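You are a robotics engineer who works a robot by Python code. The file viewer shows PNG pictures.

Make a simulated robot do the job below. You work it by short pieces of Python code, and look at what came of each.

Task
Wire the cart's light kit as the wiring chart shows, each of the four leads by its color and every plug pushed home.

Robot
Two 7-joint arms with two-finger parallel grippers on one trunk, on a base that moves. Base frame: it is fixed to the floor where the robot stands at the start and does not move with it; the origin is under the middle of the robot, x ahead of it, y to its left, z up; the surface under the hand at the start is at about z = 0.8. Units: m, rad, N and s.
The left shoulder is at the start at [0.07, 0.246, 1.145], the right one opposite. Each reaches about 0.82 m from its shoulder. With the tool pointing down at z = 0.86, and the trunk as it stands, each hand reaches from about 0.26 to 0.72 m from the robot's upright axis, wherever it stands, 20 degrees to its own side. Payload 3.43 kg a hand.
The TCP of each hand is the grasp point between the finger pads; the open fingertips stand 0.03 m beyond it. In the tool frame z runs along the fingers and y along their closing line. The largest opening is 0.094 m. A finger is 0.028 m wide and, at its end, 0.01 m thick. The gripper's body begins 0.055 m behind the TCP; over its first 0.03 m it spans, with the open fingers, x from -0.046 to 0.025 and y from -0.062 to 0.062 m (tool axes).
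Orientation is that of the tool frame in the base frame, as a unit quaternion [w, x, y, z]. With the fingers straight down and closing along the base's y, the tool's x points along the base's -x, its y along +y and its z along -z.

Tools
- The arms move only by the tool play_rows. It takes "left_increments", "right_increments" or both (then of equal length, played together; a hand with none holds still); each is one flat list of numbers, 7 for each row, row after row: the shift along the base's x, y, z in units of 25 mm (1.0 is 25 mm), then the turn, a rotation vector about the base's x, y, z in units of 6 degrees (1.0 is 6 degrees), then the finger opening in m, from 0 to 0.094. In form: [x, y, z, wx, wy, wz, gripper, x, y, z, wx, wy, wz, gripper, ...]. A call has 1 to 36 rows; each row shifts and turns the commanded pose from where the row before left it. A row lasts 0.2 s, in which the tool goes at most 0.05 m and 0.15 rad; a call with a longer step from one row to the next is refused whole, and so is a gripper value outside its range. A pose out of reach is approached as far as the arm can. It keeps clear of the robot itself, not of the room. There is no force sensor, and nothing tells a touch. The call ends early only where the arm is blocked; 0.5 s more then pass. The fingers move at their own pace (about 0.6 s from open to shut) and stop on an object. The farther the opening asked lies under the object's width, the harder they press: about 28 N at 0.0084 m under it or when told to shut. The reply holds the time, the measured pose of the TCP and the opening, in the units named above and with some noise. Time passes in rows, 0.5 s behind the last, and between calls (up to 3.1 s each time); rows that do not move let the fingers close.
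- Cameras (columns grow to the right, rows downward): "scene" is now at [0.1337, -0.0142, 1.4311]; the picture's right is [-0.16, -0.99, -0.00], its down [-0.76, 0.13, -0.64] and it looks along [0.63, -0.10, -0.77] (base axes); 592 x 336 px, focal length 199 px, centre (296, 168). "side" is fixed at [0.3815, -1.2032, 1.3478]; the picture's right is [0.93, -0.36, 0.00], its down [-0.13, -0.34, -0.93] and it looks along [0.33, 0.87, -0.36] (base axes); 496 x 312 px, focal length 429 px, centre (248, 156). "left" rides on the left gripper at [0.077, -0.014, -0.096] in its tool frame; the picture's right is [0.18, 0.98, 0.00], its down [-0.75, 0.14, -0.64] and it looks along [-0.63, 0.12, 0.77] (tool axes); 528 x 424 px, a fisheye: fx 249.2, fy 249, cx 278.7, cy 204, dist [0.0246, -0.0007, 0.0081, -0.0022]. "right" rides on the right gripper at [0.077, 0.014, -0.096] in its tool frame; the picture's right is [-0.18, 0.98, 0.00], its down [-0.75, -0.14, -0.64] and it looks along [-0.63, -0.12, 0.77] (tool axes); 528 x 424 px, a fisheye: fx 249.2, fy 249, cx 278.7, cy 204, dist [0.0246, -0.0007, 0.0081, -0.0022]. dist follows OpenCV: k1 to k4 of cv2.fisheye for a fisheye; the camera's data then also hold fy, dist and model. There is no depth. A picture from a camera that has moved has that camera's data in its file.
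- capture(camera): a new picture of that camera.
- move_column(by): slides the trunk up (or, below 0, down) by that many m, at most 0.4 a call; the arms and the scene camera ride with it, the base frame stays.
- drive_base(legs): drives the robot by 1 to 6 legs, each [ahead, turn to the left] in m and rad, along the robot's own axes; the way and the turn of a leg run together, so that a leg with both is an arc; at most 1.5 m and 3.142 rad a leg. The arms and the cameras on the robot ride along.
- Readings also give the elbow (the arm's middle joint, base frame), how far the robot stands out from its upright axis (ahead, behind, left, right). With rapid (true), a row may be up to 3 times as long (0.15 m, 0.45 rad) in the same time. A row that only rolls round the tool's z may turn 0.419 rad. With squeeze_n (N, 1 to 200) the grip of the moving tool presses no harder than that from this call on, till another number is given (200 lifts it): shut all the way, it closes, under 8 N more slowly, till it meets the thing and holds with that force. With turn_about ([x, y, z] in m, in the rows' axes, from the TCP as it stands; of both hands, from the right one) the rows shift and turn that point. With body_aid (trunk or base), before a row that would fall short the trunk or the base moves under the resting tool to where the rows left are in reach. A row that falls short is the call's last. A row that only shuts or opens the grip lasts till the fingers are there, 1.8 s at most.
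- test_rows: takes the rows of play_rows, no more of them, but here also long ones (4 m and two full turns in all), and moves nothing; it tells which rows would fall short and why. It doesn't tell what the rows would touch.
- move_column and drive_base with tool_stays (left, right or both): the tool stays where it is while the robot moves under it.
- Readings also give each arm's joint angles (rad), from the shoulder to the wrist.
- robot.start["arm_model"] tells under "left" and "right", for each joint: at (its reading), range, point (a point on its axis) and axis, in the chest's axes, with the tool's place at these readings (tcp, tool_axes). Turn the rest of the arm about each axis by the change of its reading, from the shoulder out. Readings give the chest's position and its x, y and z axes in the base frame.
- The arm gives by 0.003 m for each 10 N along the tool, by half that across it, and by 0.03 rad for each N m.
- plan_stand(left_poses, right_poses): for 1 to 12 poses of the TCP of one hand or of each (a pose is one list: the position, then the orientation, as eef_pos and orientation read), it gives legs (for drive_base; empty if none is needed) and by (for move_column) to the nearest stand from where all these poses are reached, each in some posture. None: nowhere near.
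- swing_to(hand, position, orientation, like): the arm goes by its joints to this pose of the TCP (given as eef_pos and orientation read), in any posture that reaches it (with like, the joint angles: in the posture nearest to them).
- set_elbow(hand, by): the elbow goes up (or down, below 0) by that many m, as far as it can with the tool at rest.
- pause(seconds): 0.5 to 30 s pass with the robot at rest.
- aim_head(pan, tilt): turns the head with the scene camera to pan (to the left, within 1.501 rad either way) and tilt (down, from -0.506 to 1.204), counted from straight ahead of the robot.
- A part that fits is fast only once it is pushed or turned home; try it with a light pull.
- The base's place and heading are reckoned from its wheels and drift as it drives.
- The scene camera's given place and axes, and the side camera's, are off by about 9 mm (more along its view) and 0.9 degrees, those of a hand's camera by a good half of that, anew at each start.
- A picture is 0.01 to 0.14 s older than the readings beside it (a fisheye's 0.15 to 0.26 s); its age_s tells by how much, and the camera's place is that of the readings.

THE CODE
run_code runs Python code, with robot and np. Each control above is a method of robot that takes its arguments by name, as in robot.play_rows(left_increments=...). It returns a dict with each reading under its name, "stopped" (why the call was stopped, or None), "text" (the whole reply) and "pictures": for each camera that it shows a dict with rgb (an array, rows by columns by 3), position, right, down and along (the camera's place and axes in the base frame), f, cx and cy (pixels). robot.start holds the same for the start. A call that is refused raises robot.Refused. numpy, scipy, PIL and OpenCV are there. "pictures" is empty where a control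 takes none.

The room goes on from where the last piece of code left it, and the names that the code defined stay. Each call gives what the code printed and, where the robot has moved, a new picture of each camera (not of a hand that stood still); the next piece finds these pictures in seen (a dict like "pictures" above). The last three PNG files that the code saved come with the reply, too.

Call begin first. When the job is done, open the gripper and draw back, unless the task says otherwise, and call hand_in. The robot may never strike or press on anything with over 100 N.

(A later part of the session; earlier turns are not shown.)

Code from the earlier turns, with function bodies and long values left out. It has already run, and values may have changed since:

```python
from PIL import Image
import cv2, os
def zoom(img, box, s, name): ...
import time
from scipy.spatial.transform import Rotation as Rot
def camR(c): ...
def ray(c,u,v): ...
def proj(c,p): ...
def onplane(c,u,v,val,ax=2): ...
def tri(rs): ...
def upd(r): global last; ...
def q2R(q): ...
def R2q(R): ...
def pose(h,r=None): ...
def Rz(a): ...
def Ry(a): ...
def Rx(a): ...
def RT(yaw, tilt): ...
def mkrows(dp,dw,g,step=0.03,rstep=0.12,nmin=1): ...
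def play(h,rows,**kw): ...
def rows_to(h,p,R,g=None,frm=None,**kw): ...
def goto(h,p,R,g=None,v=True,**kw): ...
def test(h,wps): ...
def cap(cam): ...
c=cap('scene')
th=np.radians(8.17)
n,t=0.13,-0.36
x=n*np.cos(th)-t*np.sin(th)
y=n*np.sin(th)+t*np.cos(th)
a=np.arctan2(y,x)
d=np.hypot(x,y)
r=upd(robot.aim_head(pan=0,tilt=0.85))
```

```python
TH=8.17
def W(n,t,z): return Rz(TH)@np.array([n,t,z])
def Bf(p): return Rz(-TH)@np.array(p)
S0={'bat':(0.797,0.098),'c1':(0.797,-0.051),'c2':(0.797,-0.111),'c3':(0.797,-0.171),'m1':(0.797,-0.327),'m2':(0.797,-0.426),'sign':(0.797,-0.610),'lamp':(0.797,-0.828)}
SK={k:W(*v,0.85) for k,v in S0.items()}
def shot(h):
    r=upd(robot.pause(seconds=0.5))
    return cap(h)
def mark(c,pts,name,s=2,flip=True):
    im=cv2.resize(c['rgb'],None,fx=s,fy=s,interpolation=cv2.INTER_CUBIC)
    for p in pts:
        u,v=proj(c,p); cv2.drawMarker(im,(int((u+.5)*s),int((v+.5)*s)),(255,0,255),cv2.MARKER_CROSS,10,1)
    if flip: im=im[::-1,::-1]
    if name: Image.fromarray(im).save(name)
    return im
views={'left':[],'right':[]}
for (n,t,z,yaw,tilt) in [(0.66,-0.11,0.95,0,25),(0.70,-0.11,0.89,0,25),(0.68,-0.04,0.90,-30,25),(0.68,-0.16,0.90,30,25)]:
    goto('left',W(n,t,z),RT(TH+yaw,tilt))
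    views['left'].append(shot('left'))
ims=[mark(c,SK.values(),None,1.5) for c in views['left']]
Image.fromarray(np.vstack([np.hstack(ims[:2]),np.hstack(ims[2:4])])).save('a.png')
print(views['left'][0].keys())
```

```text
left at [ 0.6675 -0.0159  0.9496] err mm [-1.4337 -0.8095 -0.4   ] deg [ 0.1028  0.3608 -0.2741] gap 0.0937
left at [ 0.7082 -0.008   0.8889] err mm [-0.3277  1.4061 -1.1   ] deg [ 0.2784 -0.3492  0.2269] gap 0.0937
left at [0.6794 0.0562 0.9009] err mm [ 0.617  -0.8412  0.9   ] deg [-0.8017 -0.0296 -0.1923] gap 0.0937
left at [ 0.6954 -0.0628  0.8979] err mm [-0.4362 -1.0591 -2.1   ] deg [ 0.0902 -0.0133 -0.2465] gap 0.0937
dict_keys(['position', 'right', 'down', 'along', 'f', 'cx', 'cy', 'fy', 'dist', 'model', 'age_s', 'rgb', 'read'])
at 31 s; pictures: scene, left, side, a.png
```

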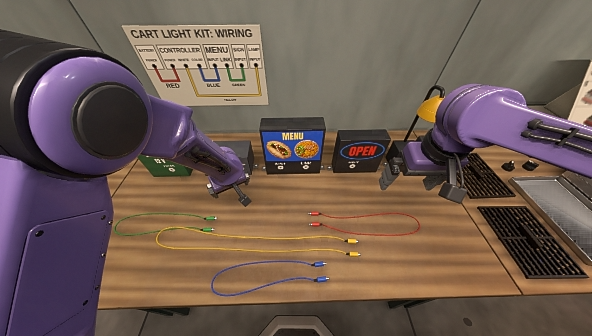

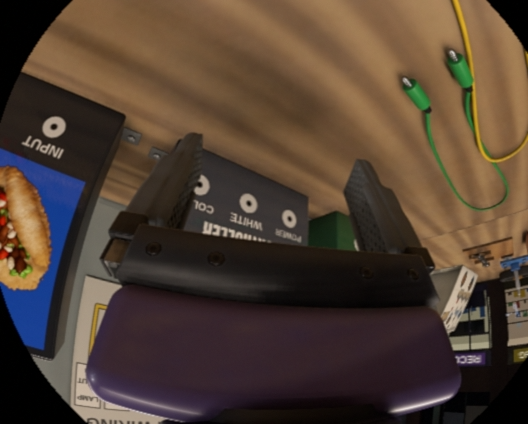

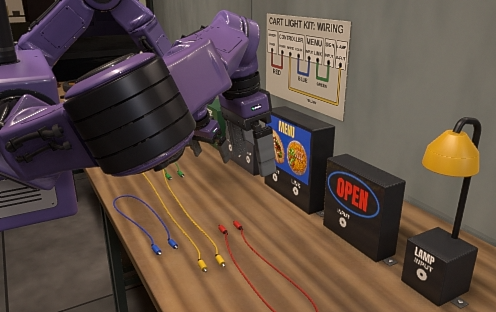

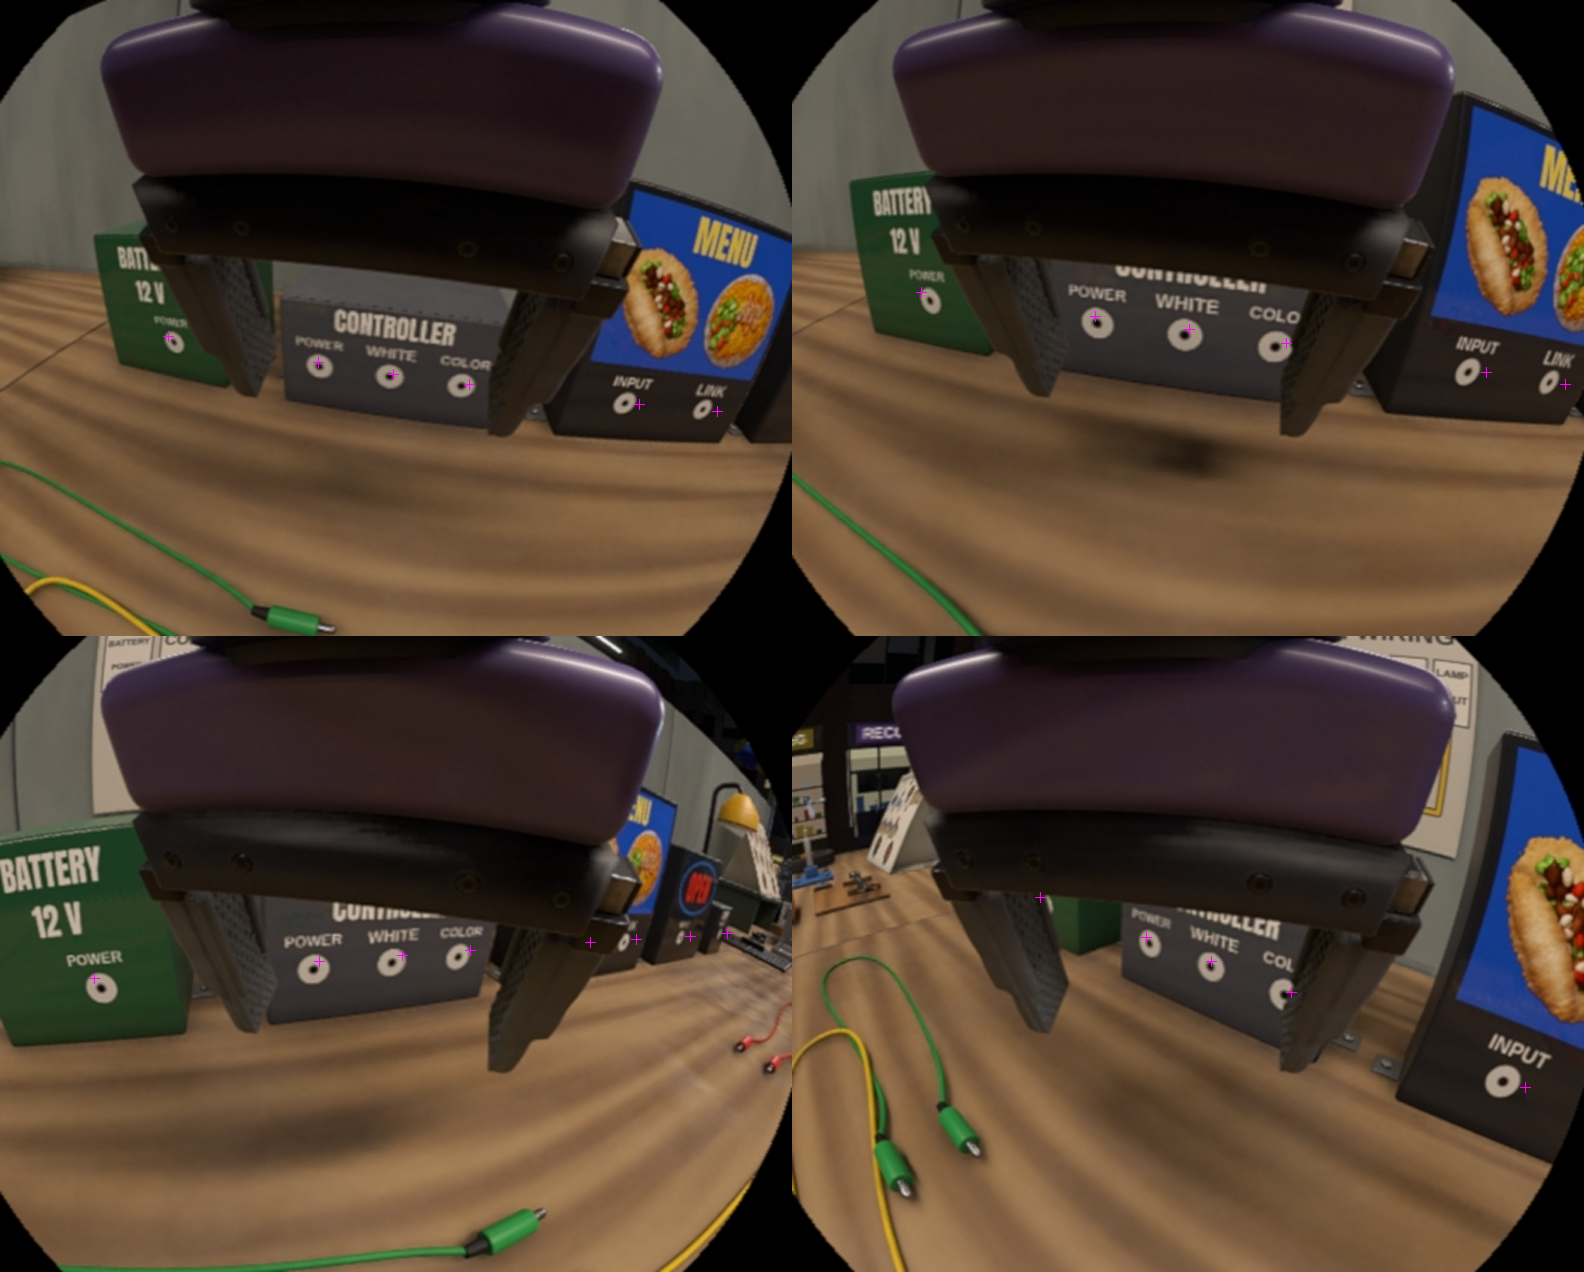

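```python
for (n,t,z,yaw,tilt,roll) in [(0.72,-0.11,0.93,0,5,0),(0.68,-0.11,0.90,0,45,0),(0.70,-0.10,0.90,0,22,20),(0.70,-0.12,0.90,0,22,-20),(0.73,-0.11,0.875,0,22,0),(0.72,0.05,0.88,0,22,0),(0.70,-0.28,0.89,0,22,0)]:
    goto('left',W(n,t,z),Rz(TH)@Rx(roll)@RT(yaw,tilt))
    views['left'].append(shot('left'))
goto('left',W(0.58,-0.05,1.0),RT(TH,20))
from scipy.optimize import least_squares
from scipy.ndimage import map_coordinates
def patch(c,p,e1,e2,half,res):
    a=np.arange(-half,half+res/2,res); A,B_=np.meshgrid(a,a)
    X=p+A[...,None]*e1+B_[...,None]*e2
    uv=proj(c,X).astype(np.float32)
    return cv2.remap(c['rgb'],uv[...,0],uv[...,1],cv2.INTER_CUBIC),A,B_
def findring(c,p,half=0.035,ret=False):
    e1=W(0,-1,0); e2=np.array([0,0,-1.]); res=0.0005
    im,A,B_=patch(c,p,e1,e2,half,res)
    g=im.astype(np.float32).min(2)
    a=np.arange(-0.0135,0.0136,res); rr=np.hypot(*np.meshgrid(a,a))
    T=cv2.GaussianBlur(((rr<0.0105)&(rr>0.003)).astype(np.float32),(0,0),1.5)
    m=cv2.matchTemplate(g,T,cv2.TM_CCOEFF_NORMED); j,i=np.unravel_index(m.argmax(),m.shape); sc_=m.max()
    k=len(a)//2; a0,b0=A[j+k,i+k],B_[j+k,i+k]
    msk=np.hypot(A-a0,B_-b0)<0.0135
    from scipy.special import erf
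    def f(x):
        r=np.hypot(A[msk]-x[0]/1000,B_[msk]-x[1]/1000)*1000
        return x[5]+(x[6]-x[5])*.5*(1-erf((r-x[2])/x[4]))-(x[6]-x[7])*.5*(1-erf((r-x[3])/x[4]))-g[msk]
    s=least_squares(f,[a0*1000,b0*1000,10.5,3,1.0,50,160,10],loss='soft_l1',f_scale=8)
    q=p+e1*s.x[0]/1000+e2*s.x[1]/1000
    rms=np.sqrt(np.mean(s.fun**2))/abs(s.x[6]-s.x[5])
    return dict(uv=proj(c,q),q=q,score=float(sc_),R=s.x[2],r=s.x[3],rms=rms,im=im)
obs={'left':[],'right':[]}
def detect(h,keys):
    obs[h]=[]
    for i,c in enumerate(views[h]):
        for k in keys:
            u,v=proj(c,SK[k]); 
            if not(25<u<503 and 20<v<400) or np.linalg.norm(SK[k]-c['position'])>0.42: continue
            d=findring(c,SK[k])
            ok=d['score']>0.8 and d['rms']<0.1
            print(i,k,d['uv'],'%.2f R %.2f r %.2f rms %.3f'%(d['score'],d['R'],d['r'],d['rms']),ok)
            if ok: obs[h].append((i,k,d['uv']))
SK={k:W(0.81,v[1],0.845) for k,v in S0.items()}
detect('left',SK.keys())
```

```text
left at [ 0.7279 -0.0073  0.9309] err mm [-0.4247 -0.7361  0.9   ] deg [ 0.0903  0.182  -0.0182] gap 0.0937
left at [ 0.6904 -0.0106  0.8994] err mm [ 1.6693  1.6483 -0.6   ] deg [-0.2432  0.1848  0.1775] gap 0.0937
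left at [0.7066 0.0004 0.9012] err mm [-0.5066 -0.0924  1.2   ] deg [ 0.2366 -0.2679 -0.2236] gap 0.0937
left at [ 0.7088 -0.0199  0.8997] err mm [-1.1488 -0.5954 -0.3   ] deg [-0.0642 -0.1623  0.1475] gap 0.0937
left at [ 0.7383 -0.0056  0.8745] err mm [ 0.0768 -0.4572 -0.5   ] deg [-0.0705  0.0286 -0.0032] gap 0.0937
left at [0.7056 0.1492 0.8815] err mm [ 0.013  -2.6122  1.5   ] deg [-0.0705  0.0286 -0.0032] gap 0.0937
left at [ 0.7335 -0.1775  0.8887] err mm [ 0.8135  0.1807 -1.3   ] deg [0.0119 0.1473 0.1324] gap 0.0937
left at [0.5779 0.0364 1.0005] err mm [-3.319   3.4684  0.5   ] deg [-0.1894 -0.2225 -0.4023] gap 0.0937
0 bat [411.3211 195.2803] 0.93 R 11.54 r 2.98 rms 0.044 True
0 c1 [314.4906 179.202 ] 0.93 R 11.39 r 3.02 rms 0.035 True
0 c2 [267.7205 172.3923] 0.93 R 11.34 r 2.94 rms 0.032 True
0 c3 [219.9194 166.2238] 0.94 R 11.27 r 3.04 rms 0.036 True
0 m1 [110.8749 154.6413] 0.95 R 11.35 r 2.95 rms 0.027 True
1 bat [435.2388 222.9209] 0.93 R 11.50 r 3.05 rms 0.049 True
1 c1 [323.9737 207.9133] 0.92 R 11.35 r 3.12 rms 0.044 True
1 c2 [265.5686 200.1099] 0.92 R 11.33 r 3.13 rms 0.043 True
1 c3 [205.3544 192.1801] 0.92 R 11.19 r 3.16 rms 0.093 True
1 m1 [ 76.8139 175.4672] 0.95 R 11.31 r 3.12 rms 0.034 True
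2 bat [459.8324 188.5477] 0.92 R 11.49 r 3.13 rms 0.035 True
2 c1 [318.3198 201.0949] 0.92 R 11.41 r 3.06 rms 0.040 True
2 c2 [266.2099 205.6857] 0.93 R 11.40 r 3.05 rms 0.039 True
2 c3 [222.0976 209.5401] 0.93 R 11.31 r 3.02 rms 0.035 True
2 m1 [175.0443 713.0111] 0.33 R -33.75 r 26259.16 rms 0.000 False
3 bat [482.3808 173.5622] 0.59 R -43.35 r 20005.90 rms 0.774 False
3 c1 [289.0465 218.3846] 0.93 R 11.38 r 3.04 rms 0.045 True
3 c2 [248.2786 202.9422] 0.93 R 11.27 r 3.02 rms 0.051 True
3 c3 [201.988  185.8909] 0.68 R 6.62 r 5.98 rms 0.057 False
3 m1 [ 53.5568 126.3954] 0.95 R 11.20 r 3.16 rms 0.025 True
4 bat [431.8334 219.984 ] 0.90 R 11.70 r 3.20 rms 0.056 True
4 c1 [322.5187 204.8238] 0.91 R 11.51 r 3.10 rms 0.040 True
4 c2 [265.7652 197.2574] 0.91 R 11.45 r 3.13 rms 0.063 True
4 c3 [207.2829 189.6125] 0.91 R 11.39 r 3.03 rms 0.056 True
4 m1 [ 81.3229 173.647 ] 0.94 R 11.36 r 3.12 rms 0.044 True
5 bat [431.7499 187.2934] 0.95 R 11.26 r 3.01 rms 0.041 True
5 c1 [325.1492 165.3363] 0.94 R 11.23 r 3.04 rms 0.046 True
5 c2 [270.7079 156.29  ] 0.94 R 11.18 r 3.09 rms 0.038 True
5 c3 [214.5907 148.3686] 0.94 R 11.10 r 3.07 rms 0.036 True
5 m1 [ 91.8989 136.3363] 0.95 R 11.26 r 3.12 rms 0.031 True
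5 m2 [ 37.7597 133.4032] 0.95 R 11.29 r 2.95 rms 0.043 True
6 bat [398.7631 170.4969] 0.93 R 11.44 r 2.98 rms 0.040 True
6 c1 [293.7375 188.056 ] 0.93 R 11.29 r 3.09 rms 0.047 True
6 c2 [237.3042 198.1038] 0.92 R 11.33 r 3.12 rms 0.039 True
6 c3 [-152.3356  104.3434] 0.54 R 8603.86 r 11.87 rms 0.709 False
6 m1 [ 44.9425 235.7547] 0.95 R 11.28 r 3.11 rms 0.035 True
7 bat [452.2301 283.5902] 0.93 R 11.50 r 3.04 rms 0.046 True
7 c1 [346.3645 233.4685] 0.90 R 11.20 r 3.09 rms 0.212 False
7 c2 [293.7446 208.3856] 0.92 R 11.40 r 3.12 rms 0.041 True
7 c3 [240.6959 183.4463] 0.93 R 11.23 r 3.11 rms 0.035 True
7 m1 [131.1687 132.1577] 0.94 R 11.39 r 3.08 rms 0.033 True
7 m2 [ 85.6632 110.9471] 0.94 R 11.33 r 2.94 rms 0.033 True
8 bat [454.4063 230.0165] 0.93 R 11.48 r 3.09 rms 0.051 True
8 c1 [335.5533 214.9418] 0.90 R 11.32 r 3.23 rms 0.079 True
8 c2 [268.8339 206.0982] 0.92 R 11.29 r 3.21 rms 0.048 True
8 c3 [173.4222 195.2769] 0.71 R 32.71 r 18.89 rms 0.479 False
8 m1 [ 58.284  177.4603] 0.95 R 11.24 r 3.09 rms 0.037 True
9 bat [321.8964 212.5192] 0.93 R 11.37 r 3.14 rms 0.049 True
9 c1 [672.1093 391.8792] 0.39 R -30.26 r 8419.79 rms 0.064 False
9 c2 [105.9521 183.4029] 0.93 R 11.28 r 3.06 rms 0.043 True
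9 c3 [ 62.1468 177.3559] 0.94 R 11.23 r 3.09 rms 0.049 True
10 c1 [445.7491 230.9738] 0.92 R 11.48 r 3.03 rms 0.055 True
10 c2 [-214.0531  332.2488] 0.50 R 11789.41 r -0.41 rms 0.458 False
10 c3 [348.3556 239.1449] 0.66 R -45.54 r 12.59 rms 0.177 False
10 m1 [219.059  202.0285] 0.95 R 11.24 r 3.11 rms 0.026 True
10 m2 [126.7063 189.3332] 0.95 R 11.27 r 3.02 rms 0.027 True
at 54 s; pictures: scene, left, side
```

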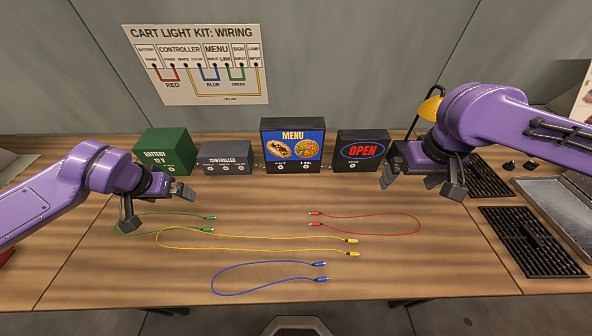

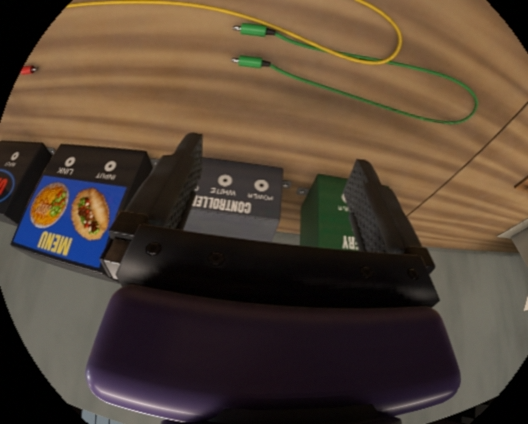

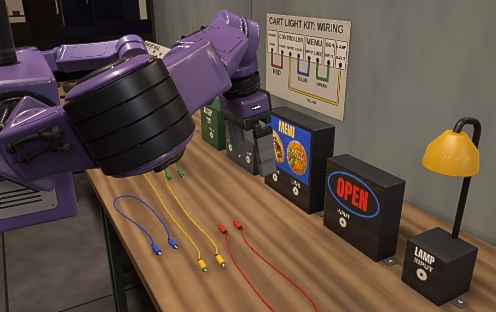

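```python
obs['left']=[o for o in obs['left'] if (o[0],o[1]) not in [(1,'c3'),(8,'c1')]]
goto('right',W(0.62,-0.55,1.0),RT(TH,20))
for (n,t,z,yaw,tilt,roll) in [(0.66,-0.5,0.95,0,25,0),(0.70,-0.42,0.89,0,25,0),(0.69,-0.33,0.90,-30,25,0),(0.69,-0.44,0.90,30,25,0),(0.71,-0.38,0.92,0,8,0),(0.68,-0.38,0.90,0,45,0),(0.70,-0.38,0.90,0,22,20),(0.70,-0.40,0.90,0,22,-20),(0.73,-0.42,0.875,0,22,0),(0.72,-0.6,0.88,0,22,0),(0.69,-0.7,0.89,-10,25,0),(0.70,-0.8,0.88,0,25,0)]:
    goto('right',W(n,t,z),Rz(TH)@Rx(roll)@RT(yaw,tilt),v=False)
    views['right'].append(shot('right'))
goto('right',W(0.58,-0.65,1.0),RT(TH,20))
detect('right',SK.keys())
```

```text
right at [ 0.6935 -0.4576  0.9999] err mm [ 1.6317 -1.2907 -0.1   ] deg [-0.1524  0.0064 -0.0418] gap 0.0941
right at [ 0.6668 -0.5636  1.0025] err mm [ 0.3146 -2.6212  2.5   ] deg [-0.0493  0.1468 -0.0285] gap 0.0941
0 m1 [434.3367 156.3266] 0.90 R 12.05 r 2.98 rms 0.025 True
0 m2 [360.7356 165.1867] 0.88 R 11.75 r 2.90 rms 0.180 False
0 sign [215.2976 186.4703] 0.71 R 9.05 r 3.00 rms 0.328 False
1 c3 [511.7776 171.7668] 0.86 R 12.15 r 3.01 rms 0.037 True
1 m1 [393.7405 170.3679] 0.57 R 67.39 r 54.61 rms 0.001 False
1 m2 [294.5983 202.3193] 0.88 R 11.92 r 3.15 rms 0.026 True
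1 sign [135.8612 224.5243] 0.89 R 12.08 r 3.02 rms 0.034 True
2 m1 [364.367  181.6514] 0.83 R 11.49 r 2.98 rms 0.247 False
2 m2 [280.6927 214.5546] 0.91 R 11.84 r 3.00 rms 0.025 True
3 c3 [412.2691 207.3416] 0.50 R 27.58 r 27.39 rms 0.012 False
3 m1 [341.2035 210.12  ] 0.88 R 12.06 r 3.04 rms 0.027 True
3 m2 [256.0864 202.3926] 0.88 R 11.98 r 3.11 rms 0.025 True
3 sign [ 72.4237 185.6571] 0.88 R 11.95 r 3.09 rms 0.023 True
4 c3 [486.4962 181.0736] 0.86 R 12.12 r 3.07 rms 0.039 True
4 m1 [357.1569 200.3819] 0.88 R 11.91 r 3.16 rms 0.034 True
4 m2 [255.1572 214.773 ] 0.88 R 11.95 r 3.18 rms 0.035 True
4 sign [114.7657 233.1942] 0.89 R 12.00 r 2.95 rms 0.037 True
5 c2 [511.6222 134.975 ] 0.84 R 12.22 r 3.09 rms 0.048 True
5 c3 [476.8756 136.9391] 0.86 R 12.00 r 3.06 rms 0.033 True
5 m1 [350.851  148.8473] 0.90 R 11.78 r 3.11 rms 0.025 True
5 m2 [253.7282 163.0752] 0.89 R 11.85 r 3.08 rms 0.021 True
5 sign [117.7747 190.3722] 0.91 R 11.86 r 2.94 rms 0.026 True
6 c1 [491.4849 106.5117] 0.78 R 11.86 r 3.30 rms 0.068 False
6 c2 [469.0826 117.3386] 0.85 R 12.25 r 2.97 rms 0.046 True
6 c3 [440.9981 130.904 ] 0.86 R 12.12 r 3.01 rms 0.036 True
6 m1 [332.1679 182.9516] 0.89 R 11.88 r 3.18 rms 0.022 True
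6 m2 [239.5967 226.7684] 0.88 R 11.93 r 3.10 rms 0.022 True
6 sign [101.0521 291.5306] 0.89 R 12.01 r 2.96 rms 0.031 True
7 m1 [407.0188 242.4737] 0.42 R -25.68 r -27.41 rms 0.740 False
7 m2 [293.4758 195.6171] 0.89 R 11.92 r 3.08 rms 0.022 True
7 sign [153.2947 172.7888] 0.90 R 11.99 r 2.83 rms 0.029 True
8 m1 [727.0473 127.1599] 0.52 R 9911.34 r 9897.87 rms 0.001 False
8 m2 [296.3517 212.433 ] 0.86 R 11.91 r 3.34 rms 0.031 True
8 sign [117.6964 234.2824] 0.88 R 12.09 r 3.02 rms 0.032 True
9 m2 [479.2208 186.4752] 0.85 R 12.12 r 3.09 rms 0.042 True
9 sign [289.9892 213.4178] 0.88 R 11.88 r 3.23 rms 0.030 True
9 lamp [100.794  236.3589] 0.90 R 11.95 r 2.97 rms 0.042 True
10 sign [ 19.3309 410.5563] 0.57 R 1065.56 r 1022.31 rms 0.003 False
10 lamp [210.83   229.2302] 0.85 R 10.92 r 2.92 rms 0.262 False
11 sign [478.4326 186.9174] 0.87 R 12.04 r 3.07 rms 0.043 True
11 lamp [269.6117 217.8327] 0.91 R 11.67 r 3.13 rms 0.032 True
at 83 s; pictures: scene, right, side
```

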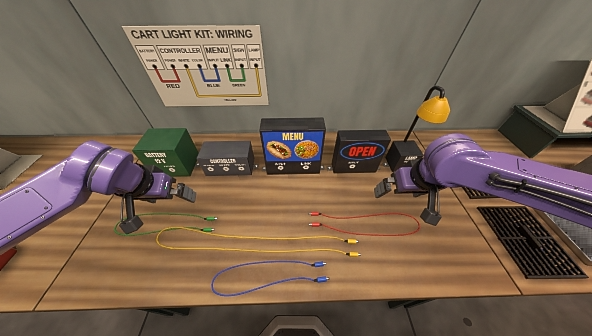

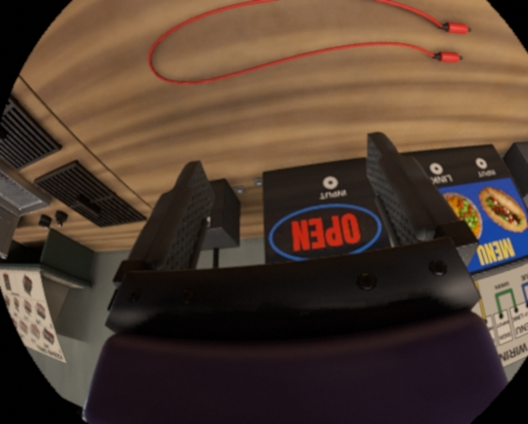

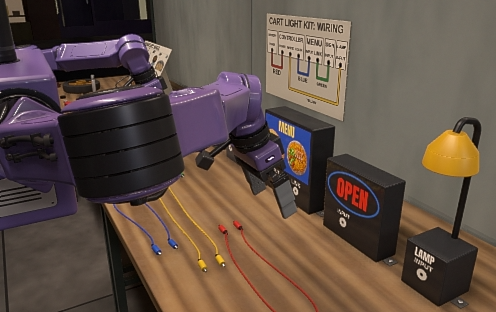

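```python
def corr(c,x):
    R=camR(c); U,_,Vt=np.linalg.svd(R); R=U@Vt
    R2=R@Rot.from_rotvec(x[3:6]).as_matrix()
    d=dict(c); d['position']=np.array(c['position'])+R@x[:3]; d['right'],d['down'],d['along']=R2.T
    if len(x)>6:
        d['f']=c['f']*(1+x[6]); d['fy']=c['fy']*(1+x[6]); d['cx']=c['cx']+x[7]*100; d['cy']=c['cy']+x[8]*100
    return d
CAL={}
SKH={}
for h in ['left','right']:
  for npar in (9,6):
    keys=[k for k in SK if sum(o[1]==k for o in obs[h])>=2]
    ob=[o for o in obs[h] if o[1] in keys]
    def f(x):
        res=[]
        for i,k,uv in ob:
            j=keys.index(k); res+=list(proj(corr(views[h][i],x[:npar]),x[npar+3*j:npar+3+3*j])-uv)
        res+=list(x[:3]/0.01*0.3)+list(x[3:6]/0.02*.3)+list(x[6:npar]/0.02*0.3)
        return np.array(res)
    x0=np.r_[np.zeros(npar),np.concatenate([SK[k] for k in keys])]
    s=least_squares(f,x0,x_scale=0.001)
    cov=np.linalg.inv(s.jac.T@s.jac)*np.mean(s.fun**2); sd_=np.sqrt(np.diag(cov))
    print(h,'rms',np.sqrt(np.mean(s.fun**2)),'d mm',s.x[:3]*1000,sd_[:3]*1000,'rot',np.degrees(s.x[3:6]),s.x[6:npar],sd_[6:npar])
    for j,k in enumerate(keys): print('  ',k,Bf(s.x[npar+3*j:npar+3+3*j]),sd_[npar+3*j:npar+3+3*j]*1000)
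    CAL[h]=s.x[:npar]; SKH[h]={k:s.x[npar+3*j:npar+3+3*j] for j,k in enumerate(keys)}
  for i in range(len(views[h])):
    e=[s.fun[2*m:2*m+2] for m,o in enumerate(ob) if o[0]==i]
    if e: print(i,np.round(np.array(e),1).tolist())
```

```text
left rms 0.35897956972143064 d mm [ 3.0651  3.2408 -8.3099] [0.6312 0.6776 1.5138] rot [0.27   0.1294 0.468 ] [ 0.0022  0.008  -0.0105] [0.0046 0.0176 0.009 ]
   bat [0.8048 0.1052 0.8445] [0.6351 0.5894 0.5284]
   c1 [ 0.8051 -0.0449  0.8446] [0.4598 0.4511 0.4646]
   c2 [ 0.8046 -0.105   0.8448] [0.4142 0.4047 0.4338]
   c3 [ 0.8051 -0.165   0.8448] [0.5719 0.4367 0.4851]
   m1 [ 0.8054 -0.3202  0.8451] [0.6023 0.4741 0.479 ]
   m2 [ 0.806  -0.4208  0.8455] [1.4613 0.9414 0.7528]
left rms 0.368696475084492 d mm [ 2.8318  3.4241 -7.5774] [0.525  0.652  0.3616] rot [ 0.0645 -0.0197  0.4404] [] []
   bat [0.8046 0.105  0.8444] [0.6049 0.5538 0.5284]
   c1 [ 0.805  -0.045   0.8446] [0.459  0.4317 0.4763]
   c2 [ 0.8047 -0.1051  0.8448] [0.4214 0.3772 0.4372]
   c3 [ 0.8052 -0.1651  0.8448] [0.5784 0.417  0.4981]
   m1 [ 0.8053 -0.3202  0.8451] [0.5871 0.4503 0.4879]
   m2 [ 0.8058 -0.4208  0.8454] [1.203  0.8533 0.6964]
0 [[-0.1, 0.4], [-0.1, 0.5], [-0.1, 0.4], [-0.2, 0.5], [-0.3, 0.5]]
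1 [[-0.1, -0.2], [0.1, -0.2], [0.3, -0.3], [0.6, -0.3]]
2 [[0.3, 0.2], [-0.1, 0.5], [-0.5, 0.5], [-0.6, 0.7]]
3 [[-0.6, 0.3], [-0.6, 0.2], [-0.8, 0.2]]
4 [[-0.8, -0.6], [-0.5, -0.6], [-0.2, -0.9], [-0.0, -0.6], [0.3, -0.5]]
5 [[0.8, -0.4], [0.6, -0.4], [0.4, -0.5], [0.1, -0.4], [-0.3, -0.3], [-0.4, -0.0]]
6 [[0.4, 0.1], [0.5, 0.1], [0.4, 0.0], [0.1, 0.2]]
7 [[-0.3, 0.3], [0.0, 0.2], [0.1, 0.2], [0.3, 0.1], [0.3, 0.3]]
8 [[-0.1, 0.4], [-0.2, 0.4], [-0.2, 0.3]]
9 [[-0.1, -0.2], [0.4, -0.1], [0.6, 0.0]]
10 [[0.1, -0.3], [0.4, -0.3], [0.0, -0.1]]
right rms 0.4511383017163728 d mm [-2.392   1.7261  2.0599] [0.8374 1.0709 2.4886] rot [ 0.2986 -0.9388 -0.331 ] [ 0.0086 -0.0186  0.001 ] [0.0081 0.0245 0.0126]
   c2 [ 0.8012 -0.1133  0.8464] [2.6731 4.6806 1.4424]
   c3 [ 0.8034 -0.1694  0.8455] [1.1744 1.7928 0.8938]
   m1 [ 0.8053 -0.3228  0.8444] [0.869  0.7195 0.7618]
   m2 [ 0.8059 -0.4227  0.8442] [0.5224 0.585  0.595 ]
   sign [ 0.8063 -0.608   0.8442] [0.6993 0.6306 0.6032]
   lamp [ 0.8056 -0.8269  0.8446] [1.2968 0.7232 0.7753]
right rms 0.46656313186192 d mm [-2.0197  1.6252  4.633 ] [0.7452 1.0354 0.5584] rot [ 0.3135 -0.563  -0.3244] [] []
   c2 [ 0.8016 -0.1115  0.846 ] [2.7819 4.698  1.4605]
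   c3 [ 0.8035 -0.1687  0.8453] [1.2112 1.8015 0.9056]
   m1 [ 0.805  -0.3228  0.8445] [0.8473 0.709  0.7719]
   m2 [ 0.8059 -0.4225  0.8442] [0.5353 0.5749 0.6069]
   sign [ 0.8061 -0.6078  0.8442] [0.6886 0.6245 0.6198]
   lamp [ 0.8052 -0.8266  0.8447] [1.2762 0.7164 0.7915]
0 [[-0.5, 0.4]]
1 [[-0.4, 0.3], [-1.3, 0.3], [-0.9, 0.3]]
2 [[-0.7, 0.2]]
3 [[0.7, 0.3], [0.5, 0.2], [-0.2, -0.3]]
4 [[0.1, -0.3], [-0.0, -0.1], [0.7, -0.1], [0.5, -0.2]]
5 [[-0.2, -0.1], [-0.1, -0.2], [-0.6, -0.7], [-0.2, -0.9], [-0.2, -0.9]]
6 [[0.2, -0.0], [0.5, 0.1], [0.5, 0.2], [1.0, -0.1], [0.7, -0.0]]
7 [[0.7, 0.8], [0.4, 0.5]]
8 [[-0.9, -0.5], [-0.4, -0.1]]
9 [[0.1, 0.4], [0.1, 0.7], [0.0, 0.7]]
11 [[0.1, -0.3], [-0.0, -0.5]]
at 83 s; pictures: none, as the robot has not moved
```

```python
def cc(h,c): return corr(c,CAL[h])
def look(h): return cc(h,shot(h))
goto('right',W(0.50,-0.80,1.05),RT(TH,10))
print(test('left',[(W(0.58,-0.44,0.90),RT(TH,10)),(W(0.62,-0.44,0.90),RT(TH+90,22)),(W(0.62,-0.45,0.835),RT(TH+90,22))]))
goto('left',W(0.60,-0.40,0.95),RT(TH,10))
goto('left',W(0.62,-0.43,0.86),RT(TH,0))
v1=look('left')
zoom(v1['rgb'][::-1,::-1],(150,180,400,360),6,'a.png')
```

```text
right at [ 0.6088 -0.7192  1.0492] err mm [ 0.1861  1.6253 -0.8   ] deg [-0.0518  0.1065  0.2275] gap 0.0941
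every row is in reach
left at [ 0.6514 -0.3112  0.9481] err mm [ 0.6453 -0.5261 -1.9   ] deg [0.0457 0.3424 0.2389] gap 0.0937
left at [ 0.6755 -0.337   0.8605] err mm [0.6849 0.5272 0.5   ] deg [ 0.0082 -0.1143 -0.3742] gap 0.0937
at 90 s; pictures: scene, right, left, side, a.png
```

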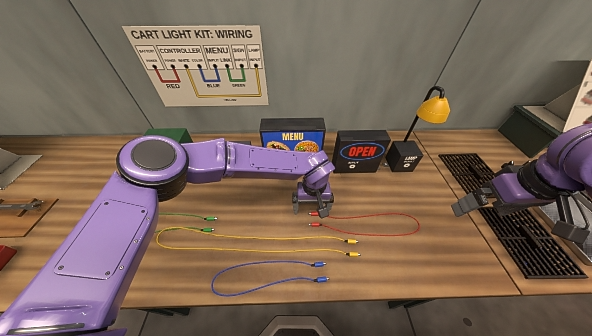

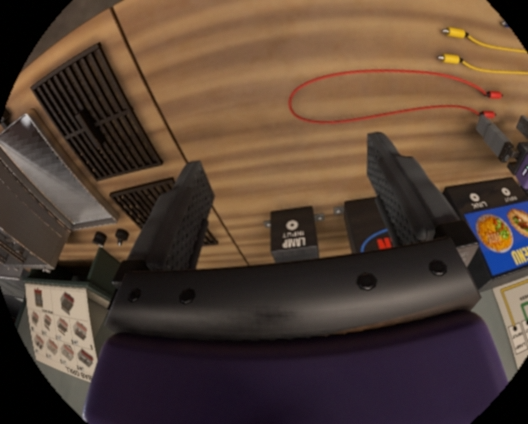

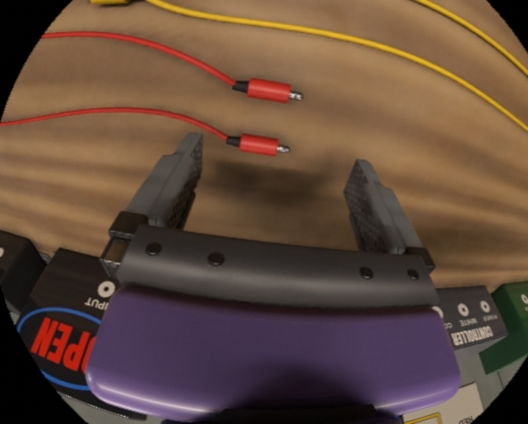

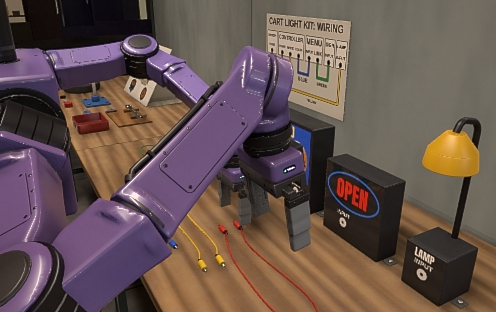

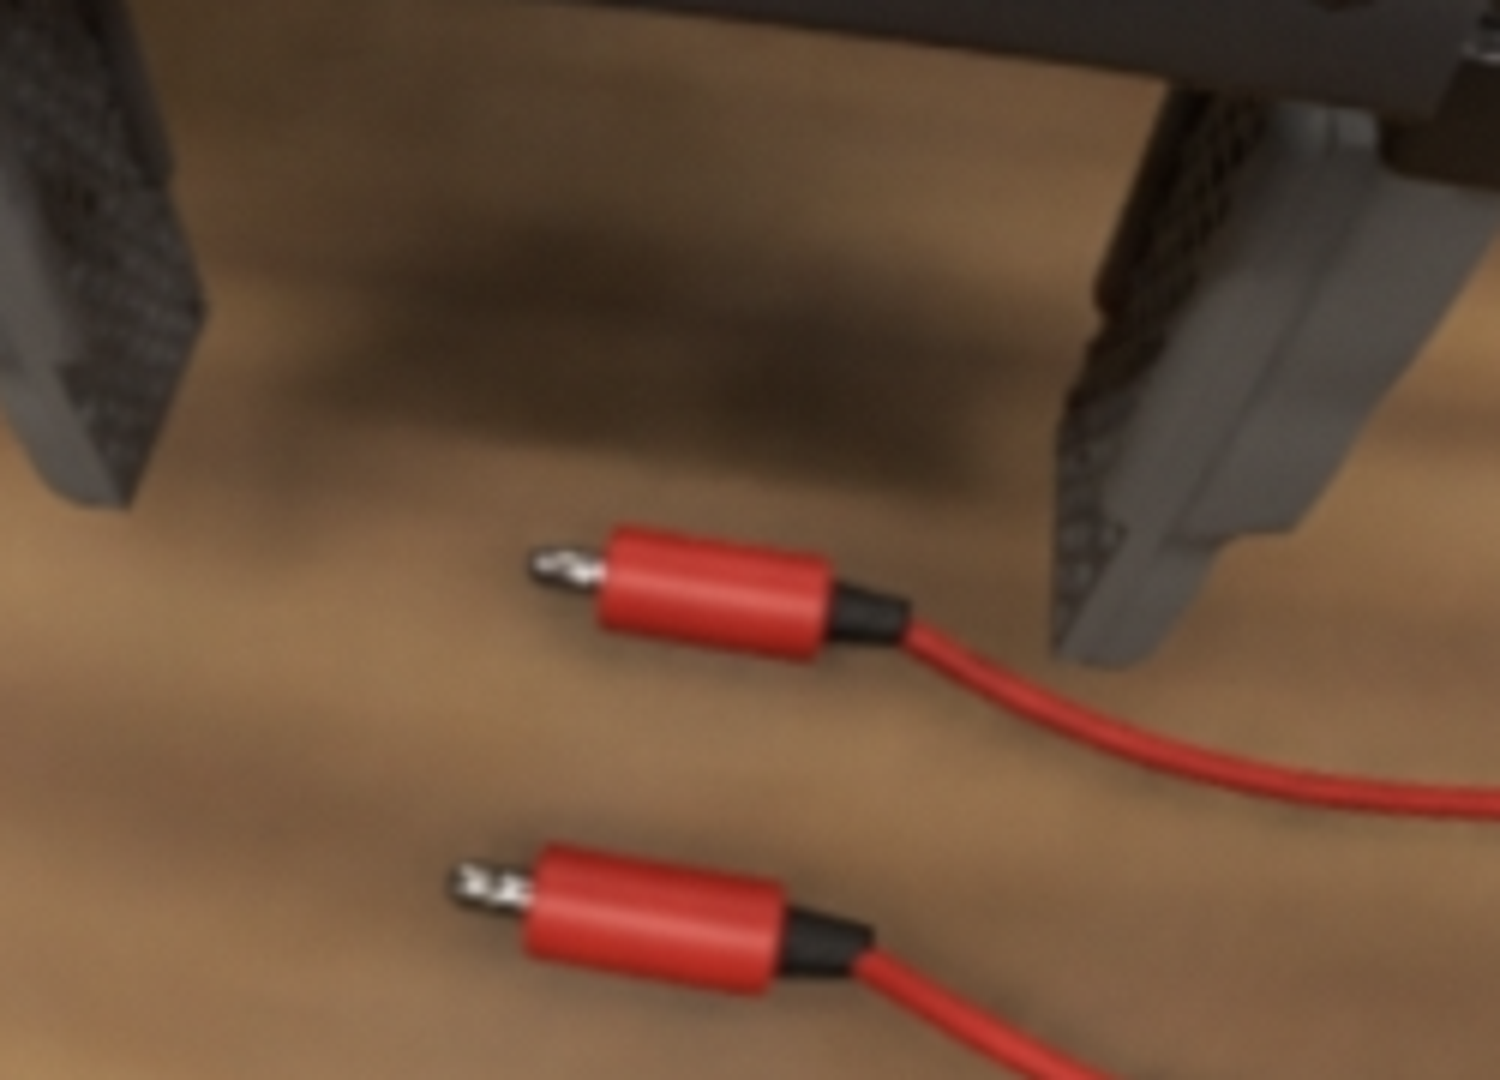

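```python
def zpix(x,y,box=(150,180),s=6): # flipped zoom -> raw pixel
    return 527-(box[0]+(x+.5)/s-.5), 423-(box[1]+(y+.5)/s-.5)
for nm,pts in {'r1':[(528,563),(606,576),(826,610),(908,623)],'r2':[(447,883),(532,897),(777,940),(868,952)]}.items():
    X=[Bf(onplane(v1,*zpix(*p),0.807)) for p in pts]; print(nm,X,[np.linalg.norm(X[i+1]-X[i]) for i in range(3)])
goto('left',W(0.60,-0.45,0.87),RT(TH+90,22))
v2=look('left')
zoom(v2['rgb'][::-1,::-1],(150,180,400,360),6,'a.png')
```

```text
r1 [array([ 0.6212, -0.4191,  0.807 ]), array([ 0.621 , -0.4285,  0.807 ]), array([ 0.6206, -0.4547,  0.807 ]), array([ 0.6202, -0.4645,  0.807 ])] [np.float64(0.009404681849815378), np.float64(0.02618937514416654), np.float64(0.009804963075277635)]
r2 [array([ 0.5811, -0.4181,  0.807 ]), array([ 0.5813, -0.4273,  0.807 ]), array([ 0.5806, -0.4535,  0.807 ]), array([ 0.5805, -0.4632,  0.807 ])] [np.float64(0.00919366729743222), np.float64(0.026223380234665025), np.float64(0.009717931786877495)]
left at [ 0.6583 -0.3613  0.8703] err mm [ 0.4397 -1.1336  0.3   ] deg [-0.2016  0.3472 -0.2499] gap 0.0937
at 94 s; pictures: scene, left, side, a.png
```

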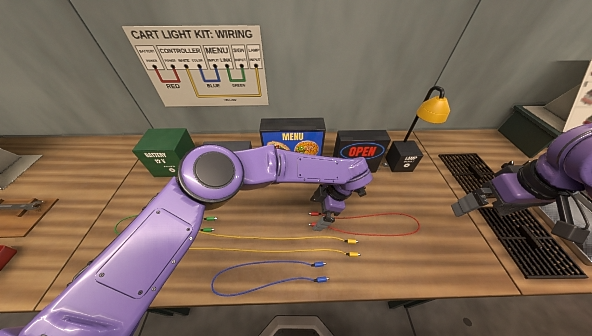

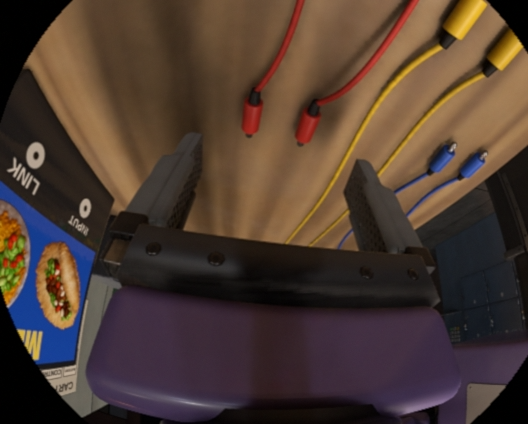

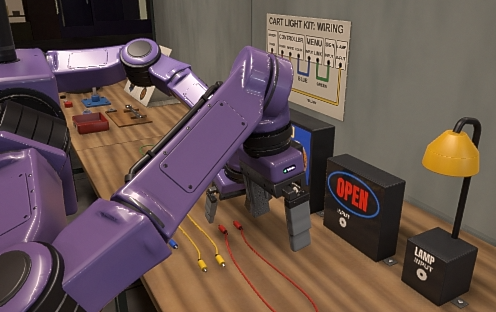

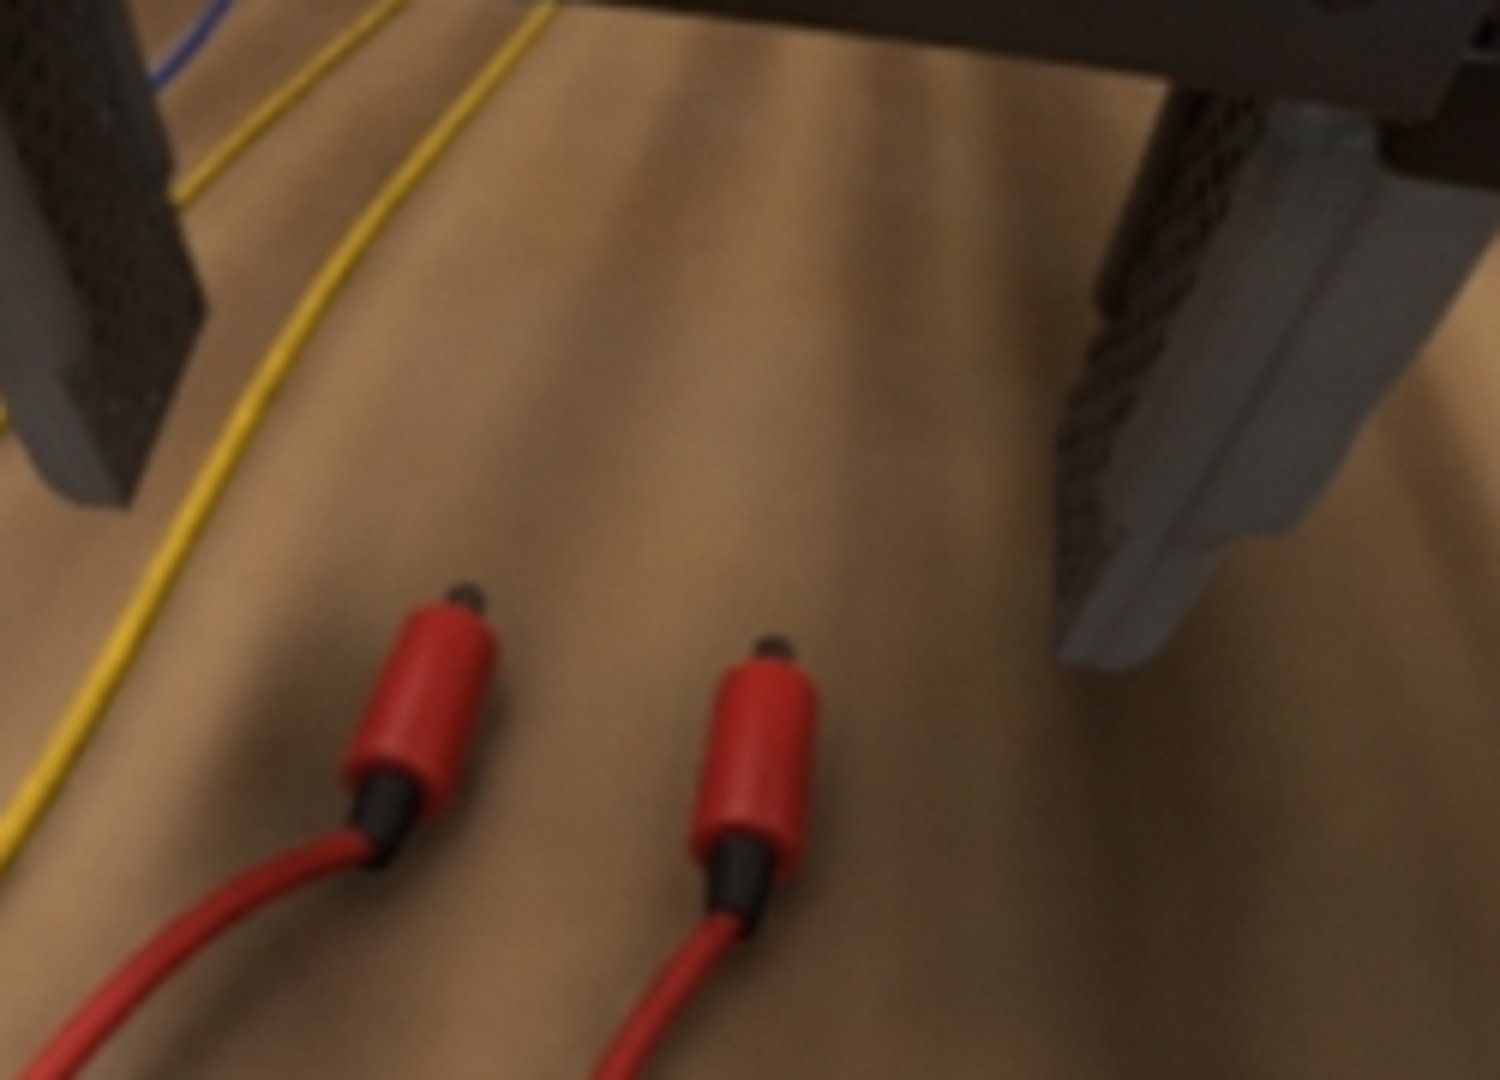

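```python
from scipy.spatial import ConvexHull
from scipy.special import erf
PL=dict(L=0.026,R=0.0065,pin=0.009,rp=0.00275,sl=0.010,rs0=0.004,rs1=0.0027)
def circ(p,a,r,n=40):
    e=np.cross(a,[0.3,0.2,0.9]); e/=np.linalg.norm(e); f=np.cross(a,e)
    t=np.linspace(0,2*np.pi,n,endpoint=False)
    return p+r*(np.cos(t)[:,None]*e+np.sin(t)[:,None]*f)
def sdist(pts2,px):
    H=ConvexHull(pts2).equations
    return (px@H[:,:2].T+H[:,2]).max(1)
def parts(c,p,a,L=None,R=None):
    # p: centre of the shoulder (front face of barrel); a: unit axis toward the pin
    L=L or PL['L']; R=R or PL['R']
    body=proj(c,np.vstack([circ(p,a,R),circ(p-a*L,a,R)]))
    slv=proj(c,np.vstack([circ(p-a*L,a,PL['rs0']),circ(p-a*(L+PL['sl']),a,PL['rs1'])]))
    pin=proj(c,np.vstack([circ(p,a,PL['rp']),circ(p+a*(PL['pin']-.0015),a,PL['rp']),circ(p+a*PL['pin'],a,PL['rp']*.6)]))
    return body,slv,pin
SG={'red':-1,'green':1,'yellow':1,'blue':-1}
def kmap(c,col):
    im=c['rgb'].astype(np.float32)
    if col=='blue': return im[...,2]-0.5*(im[...,0]+im[...,1])
    return SG[col]*(im@np.array([-37,72,-35.],np.float32))/88
def ax(yaw,pitch):
    y,p=np.radians(yaw),np.radians(pitch); return np.array([np.cos(y)*np.cos(p),np.sin(y)*np.cos(p),np.sin(p)])
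def fitplug(cs,col,p0,yaw0,pitch0=0,fixz=None,fixpitch=False,freedim=False,prior=None,iters=(5,2.5,1.2,1.0,1.0)):
    x=np.r_[np.array(p0)*1000,yaw0,pitch0,PL['L']*1000,PL['R']*1000]; xi=x.copy()
    K=[kmap(c,col) for c in cs]
    for sg in iters:
        dat=[]
        for c,k in zip(cs,K):
            b,s,pn=parts(c,x[:3]/1000,ax(x[3],x[4]),x[5]/1000,x[6]/1000)
            m=3+2*sg
            lo=np.maximum(np.floor(b.min(0)-m).astype(int),0); hi=np.minimum(np.ceil(b.max(0)+m).astype(int),[k.shape[1]-1,k.shape[0]-1])
            U,V=np.meshgrid(np.arange(lo[0],hi[0]+1),np.arange(lo[1],hi[1]+1)); px=np.c_[U.ravel(),V.ravel()].astype(float)
            sd=sdist(b,px); keep=sd<m; px=px[keep]
            kk=cv2.GaussianBlur(k,(0,0),sg/1.414) if sg>1.5 else k
            val=kk[px[:,1].astype(int),px[:,0].astype(int)]
            dat.append((c,px,val))
        def f(x):
            res=[]; a=ax(x[3],x[4]); p=x[:3]/1000
            for c,px,val in dat:
                b,s,pn=parts(c,p,a,x[5]/1000,x[6]/1000)
                w=max(sg,1.3)
                M=.5*(1-erf(sdist(b,px)/w))
                if np.dot(c['position']-(p-a*x[5]/1000),a)<0: M=M*.5*(1+erf(sdist(s,px)/w))
                elif np.dot(c['position']-p,a)>0: M=M*.5*(1+erf(sdist(pn,px)/w))
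                d=(px-px.mean(0))/15
                A=np.c_[M,1-M,M*d[:,0],M*d[:,1]]
                co=np.linalg.lstsq(A,val,rcond=None)[0]
                res.append((A@co-val)/max(np.percentile(val,85),5)/0.1)
            ex=[]
            if fixz is not None: ex.append((x[2]-fixz*1000)*100)
            if fixpitch: ex.append((x[4]-pitch0)*100)
            if not freedim: ex+=[(x[5]-xi[5])*100,(x[6]-xi[6])*100]
            if prior: ex+=list(prior(p,a))
            return np.r_[np.concatenate(res),ex]
        def loss(z):
            n=sum(len(d[1]) for d in dat); rho=np.empty((3,len(z))); t=1+z
            rho[0]=2*(np.sqrt(t)-1); rho[1]=t**-.5; rho[2]=-.5*t**-1.5
            rho[0,n:]=z[n:]; rho[1,n:]=1; rho[2,n:]=0
            return rho
        s=least_squares(lambda d:f(x+d),np.zeros(7),loss=loss,diff_step=None,x_scale=1.0,max_nfev=30,jac=lambda d:np.array([(f(x+d+0.02*e)-f(x+d-0.02*e))/0.04 for e in np.eye(7)]).T)
        x=x+s.x
    return dict(p=x[:3]/1000,a=ax(x[3],x[4]),yaw=x[3],pitch=x[4],L=x[5],R=x[6],rms=float(np.sqrt(np.mean(s.fun**2))))
def overlay(c,plugs=(),pts=(),cen=None,half=45,s=8,flip=True,rings=()):
    if cen is None: cen=proj(c,plugs[0]['p']-plugs[0]['a']*0.01)
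    x0,y0=int(cen[0]-half),int(cen[1]-half)
    im=np.array(Image.fromarray(c['rgb']).crop((x0,y0,x0+2*half,y0+2*half)).resize((2*half*s,2*half*s),Image.BICUBIC))
    T=lambda uv:((np.asarray(uv)-[x0,y0]+.5)*s-.5)
    for q in plugs:
        for pp in parts(c,q['p'],q['a']):
            hpts=pp[ConvexHull(pp).vertices]
            cv2.polylines(im,[np.round(T(hpts)).astype(np.int32)],True,(0,255,255),1)
    for p in rings:
        for r_ in (0.003,0.0112):
            cv2.polylines(im,[np.round(T(proj(c,circ(p,W(1,0,0),r_)))).astype(np.int32)],True,(255,0,255),1)
    for p in pts:
        u,v=T(proj(c,p)); cv2.drawMarker(im,(int(round(u)),int(round(v))),(255,0,255),cv2.MARKER_CROSS,14,1)
    return im[::-1,::-1] if flip else im
def save(ims,name): Image.fromarray(np.hstack(ims)).save(name)
def desc(q): return 'p %s yaw %.1f pitch %.1f L %.2f R %.2f rms %.2f'%(Bf(q['p']),q['yaw']-TH,q['pitch'],q['L'],q['R'],q['rms'])
t0=time.time()
for p0 in [(0.621,-0.4285,0.807),(0.5813,-0.4273,0.807)]:
    q=fitplug([v1,v2],'red',W(*p0),TH+90,freedim=True); print(desc(q))
    print('  v1',desc(fitplug([v1],'red',W(*p0),TH+90,fixz=0.8065,fixpitch=True)))
    print('  v2',desc(fitplug([v2],'red',W(*p0),TH+90,fixz=0.8065,fixpitch=True)))
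    print('  v2 free',desc(fitplug([v2],'red',W(*p0),TH+90)))
print(time.time()-t0)
save([overlay(v1,[q]),overlay(v2,[q])],'a.png')
# finger corners
p,R=pose('left',v2['read'])
fc=[p+R@np.array([x,y,0.03]) for x in(-.014,.014) for y in (-.04685,.04685)]
save([overlay(v2,[],fc,cen=(275,170),half=110,s=5)],'b.png')
```

```text
p [ 0.6222 -0.4288  0.8041] yaw 87.7 pitch -2.4 L 26.17 R 6.13 rms 0.88
  v1 p [ 0.6214 -0.4285  0.8065] yaw 88.7 pitch 0.0 L 26.00 R 6.45 rms 0.72
  v2 p [ 0.6217 -0.4319  0.8065] yaw 88.1 pitch -0.0 L 25.99 R 6.45 rms 1.00
  v2 free p [ 0.6221 -0.4214  0.7964] yaw 88.6 pitch 3.5 L 26.00 R 6.50 rms 0.69
p [ 0.5815 -0.4278  0.8045] yaw 88.3 pitch -2.4 L 26.02 R 6.14 rms 0.98
  v1 p [ 0.5813 -0.4275  0.8065] yaw 88.7 pitch 0.0 L 25.99 R 6.44 rms 0.71
  v2 p [ 0.5814 -0.431   0.8065] yaw 88.8 pitch -0.0 L 25.99 R 6.46 rms 1.11
  v2 free p [ 0.5787 -0.4203  0.7964] yaw 88.0 pitch 3.5 L 26.00 R 6.50 rms 0.79
38.36329174041748
at 94 s; pictures: a.png, b.png
```

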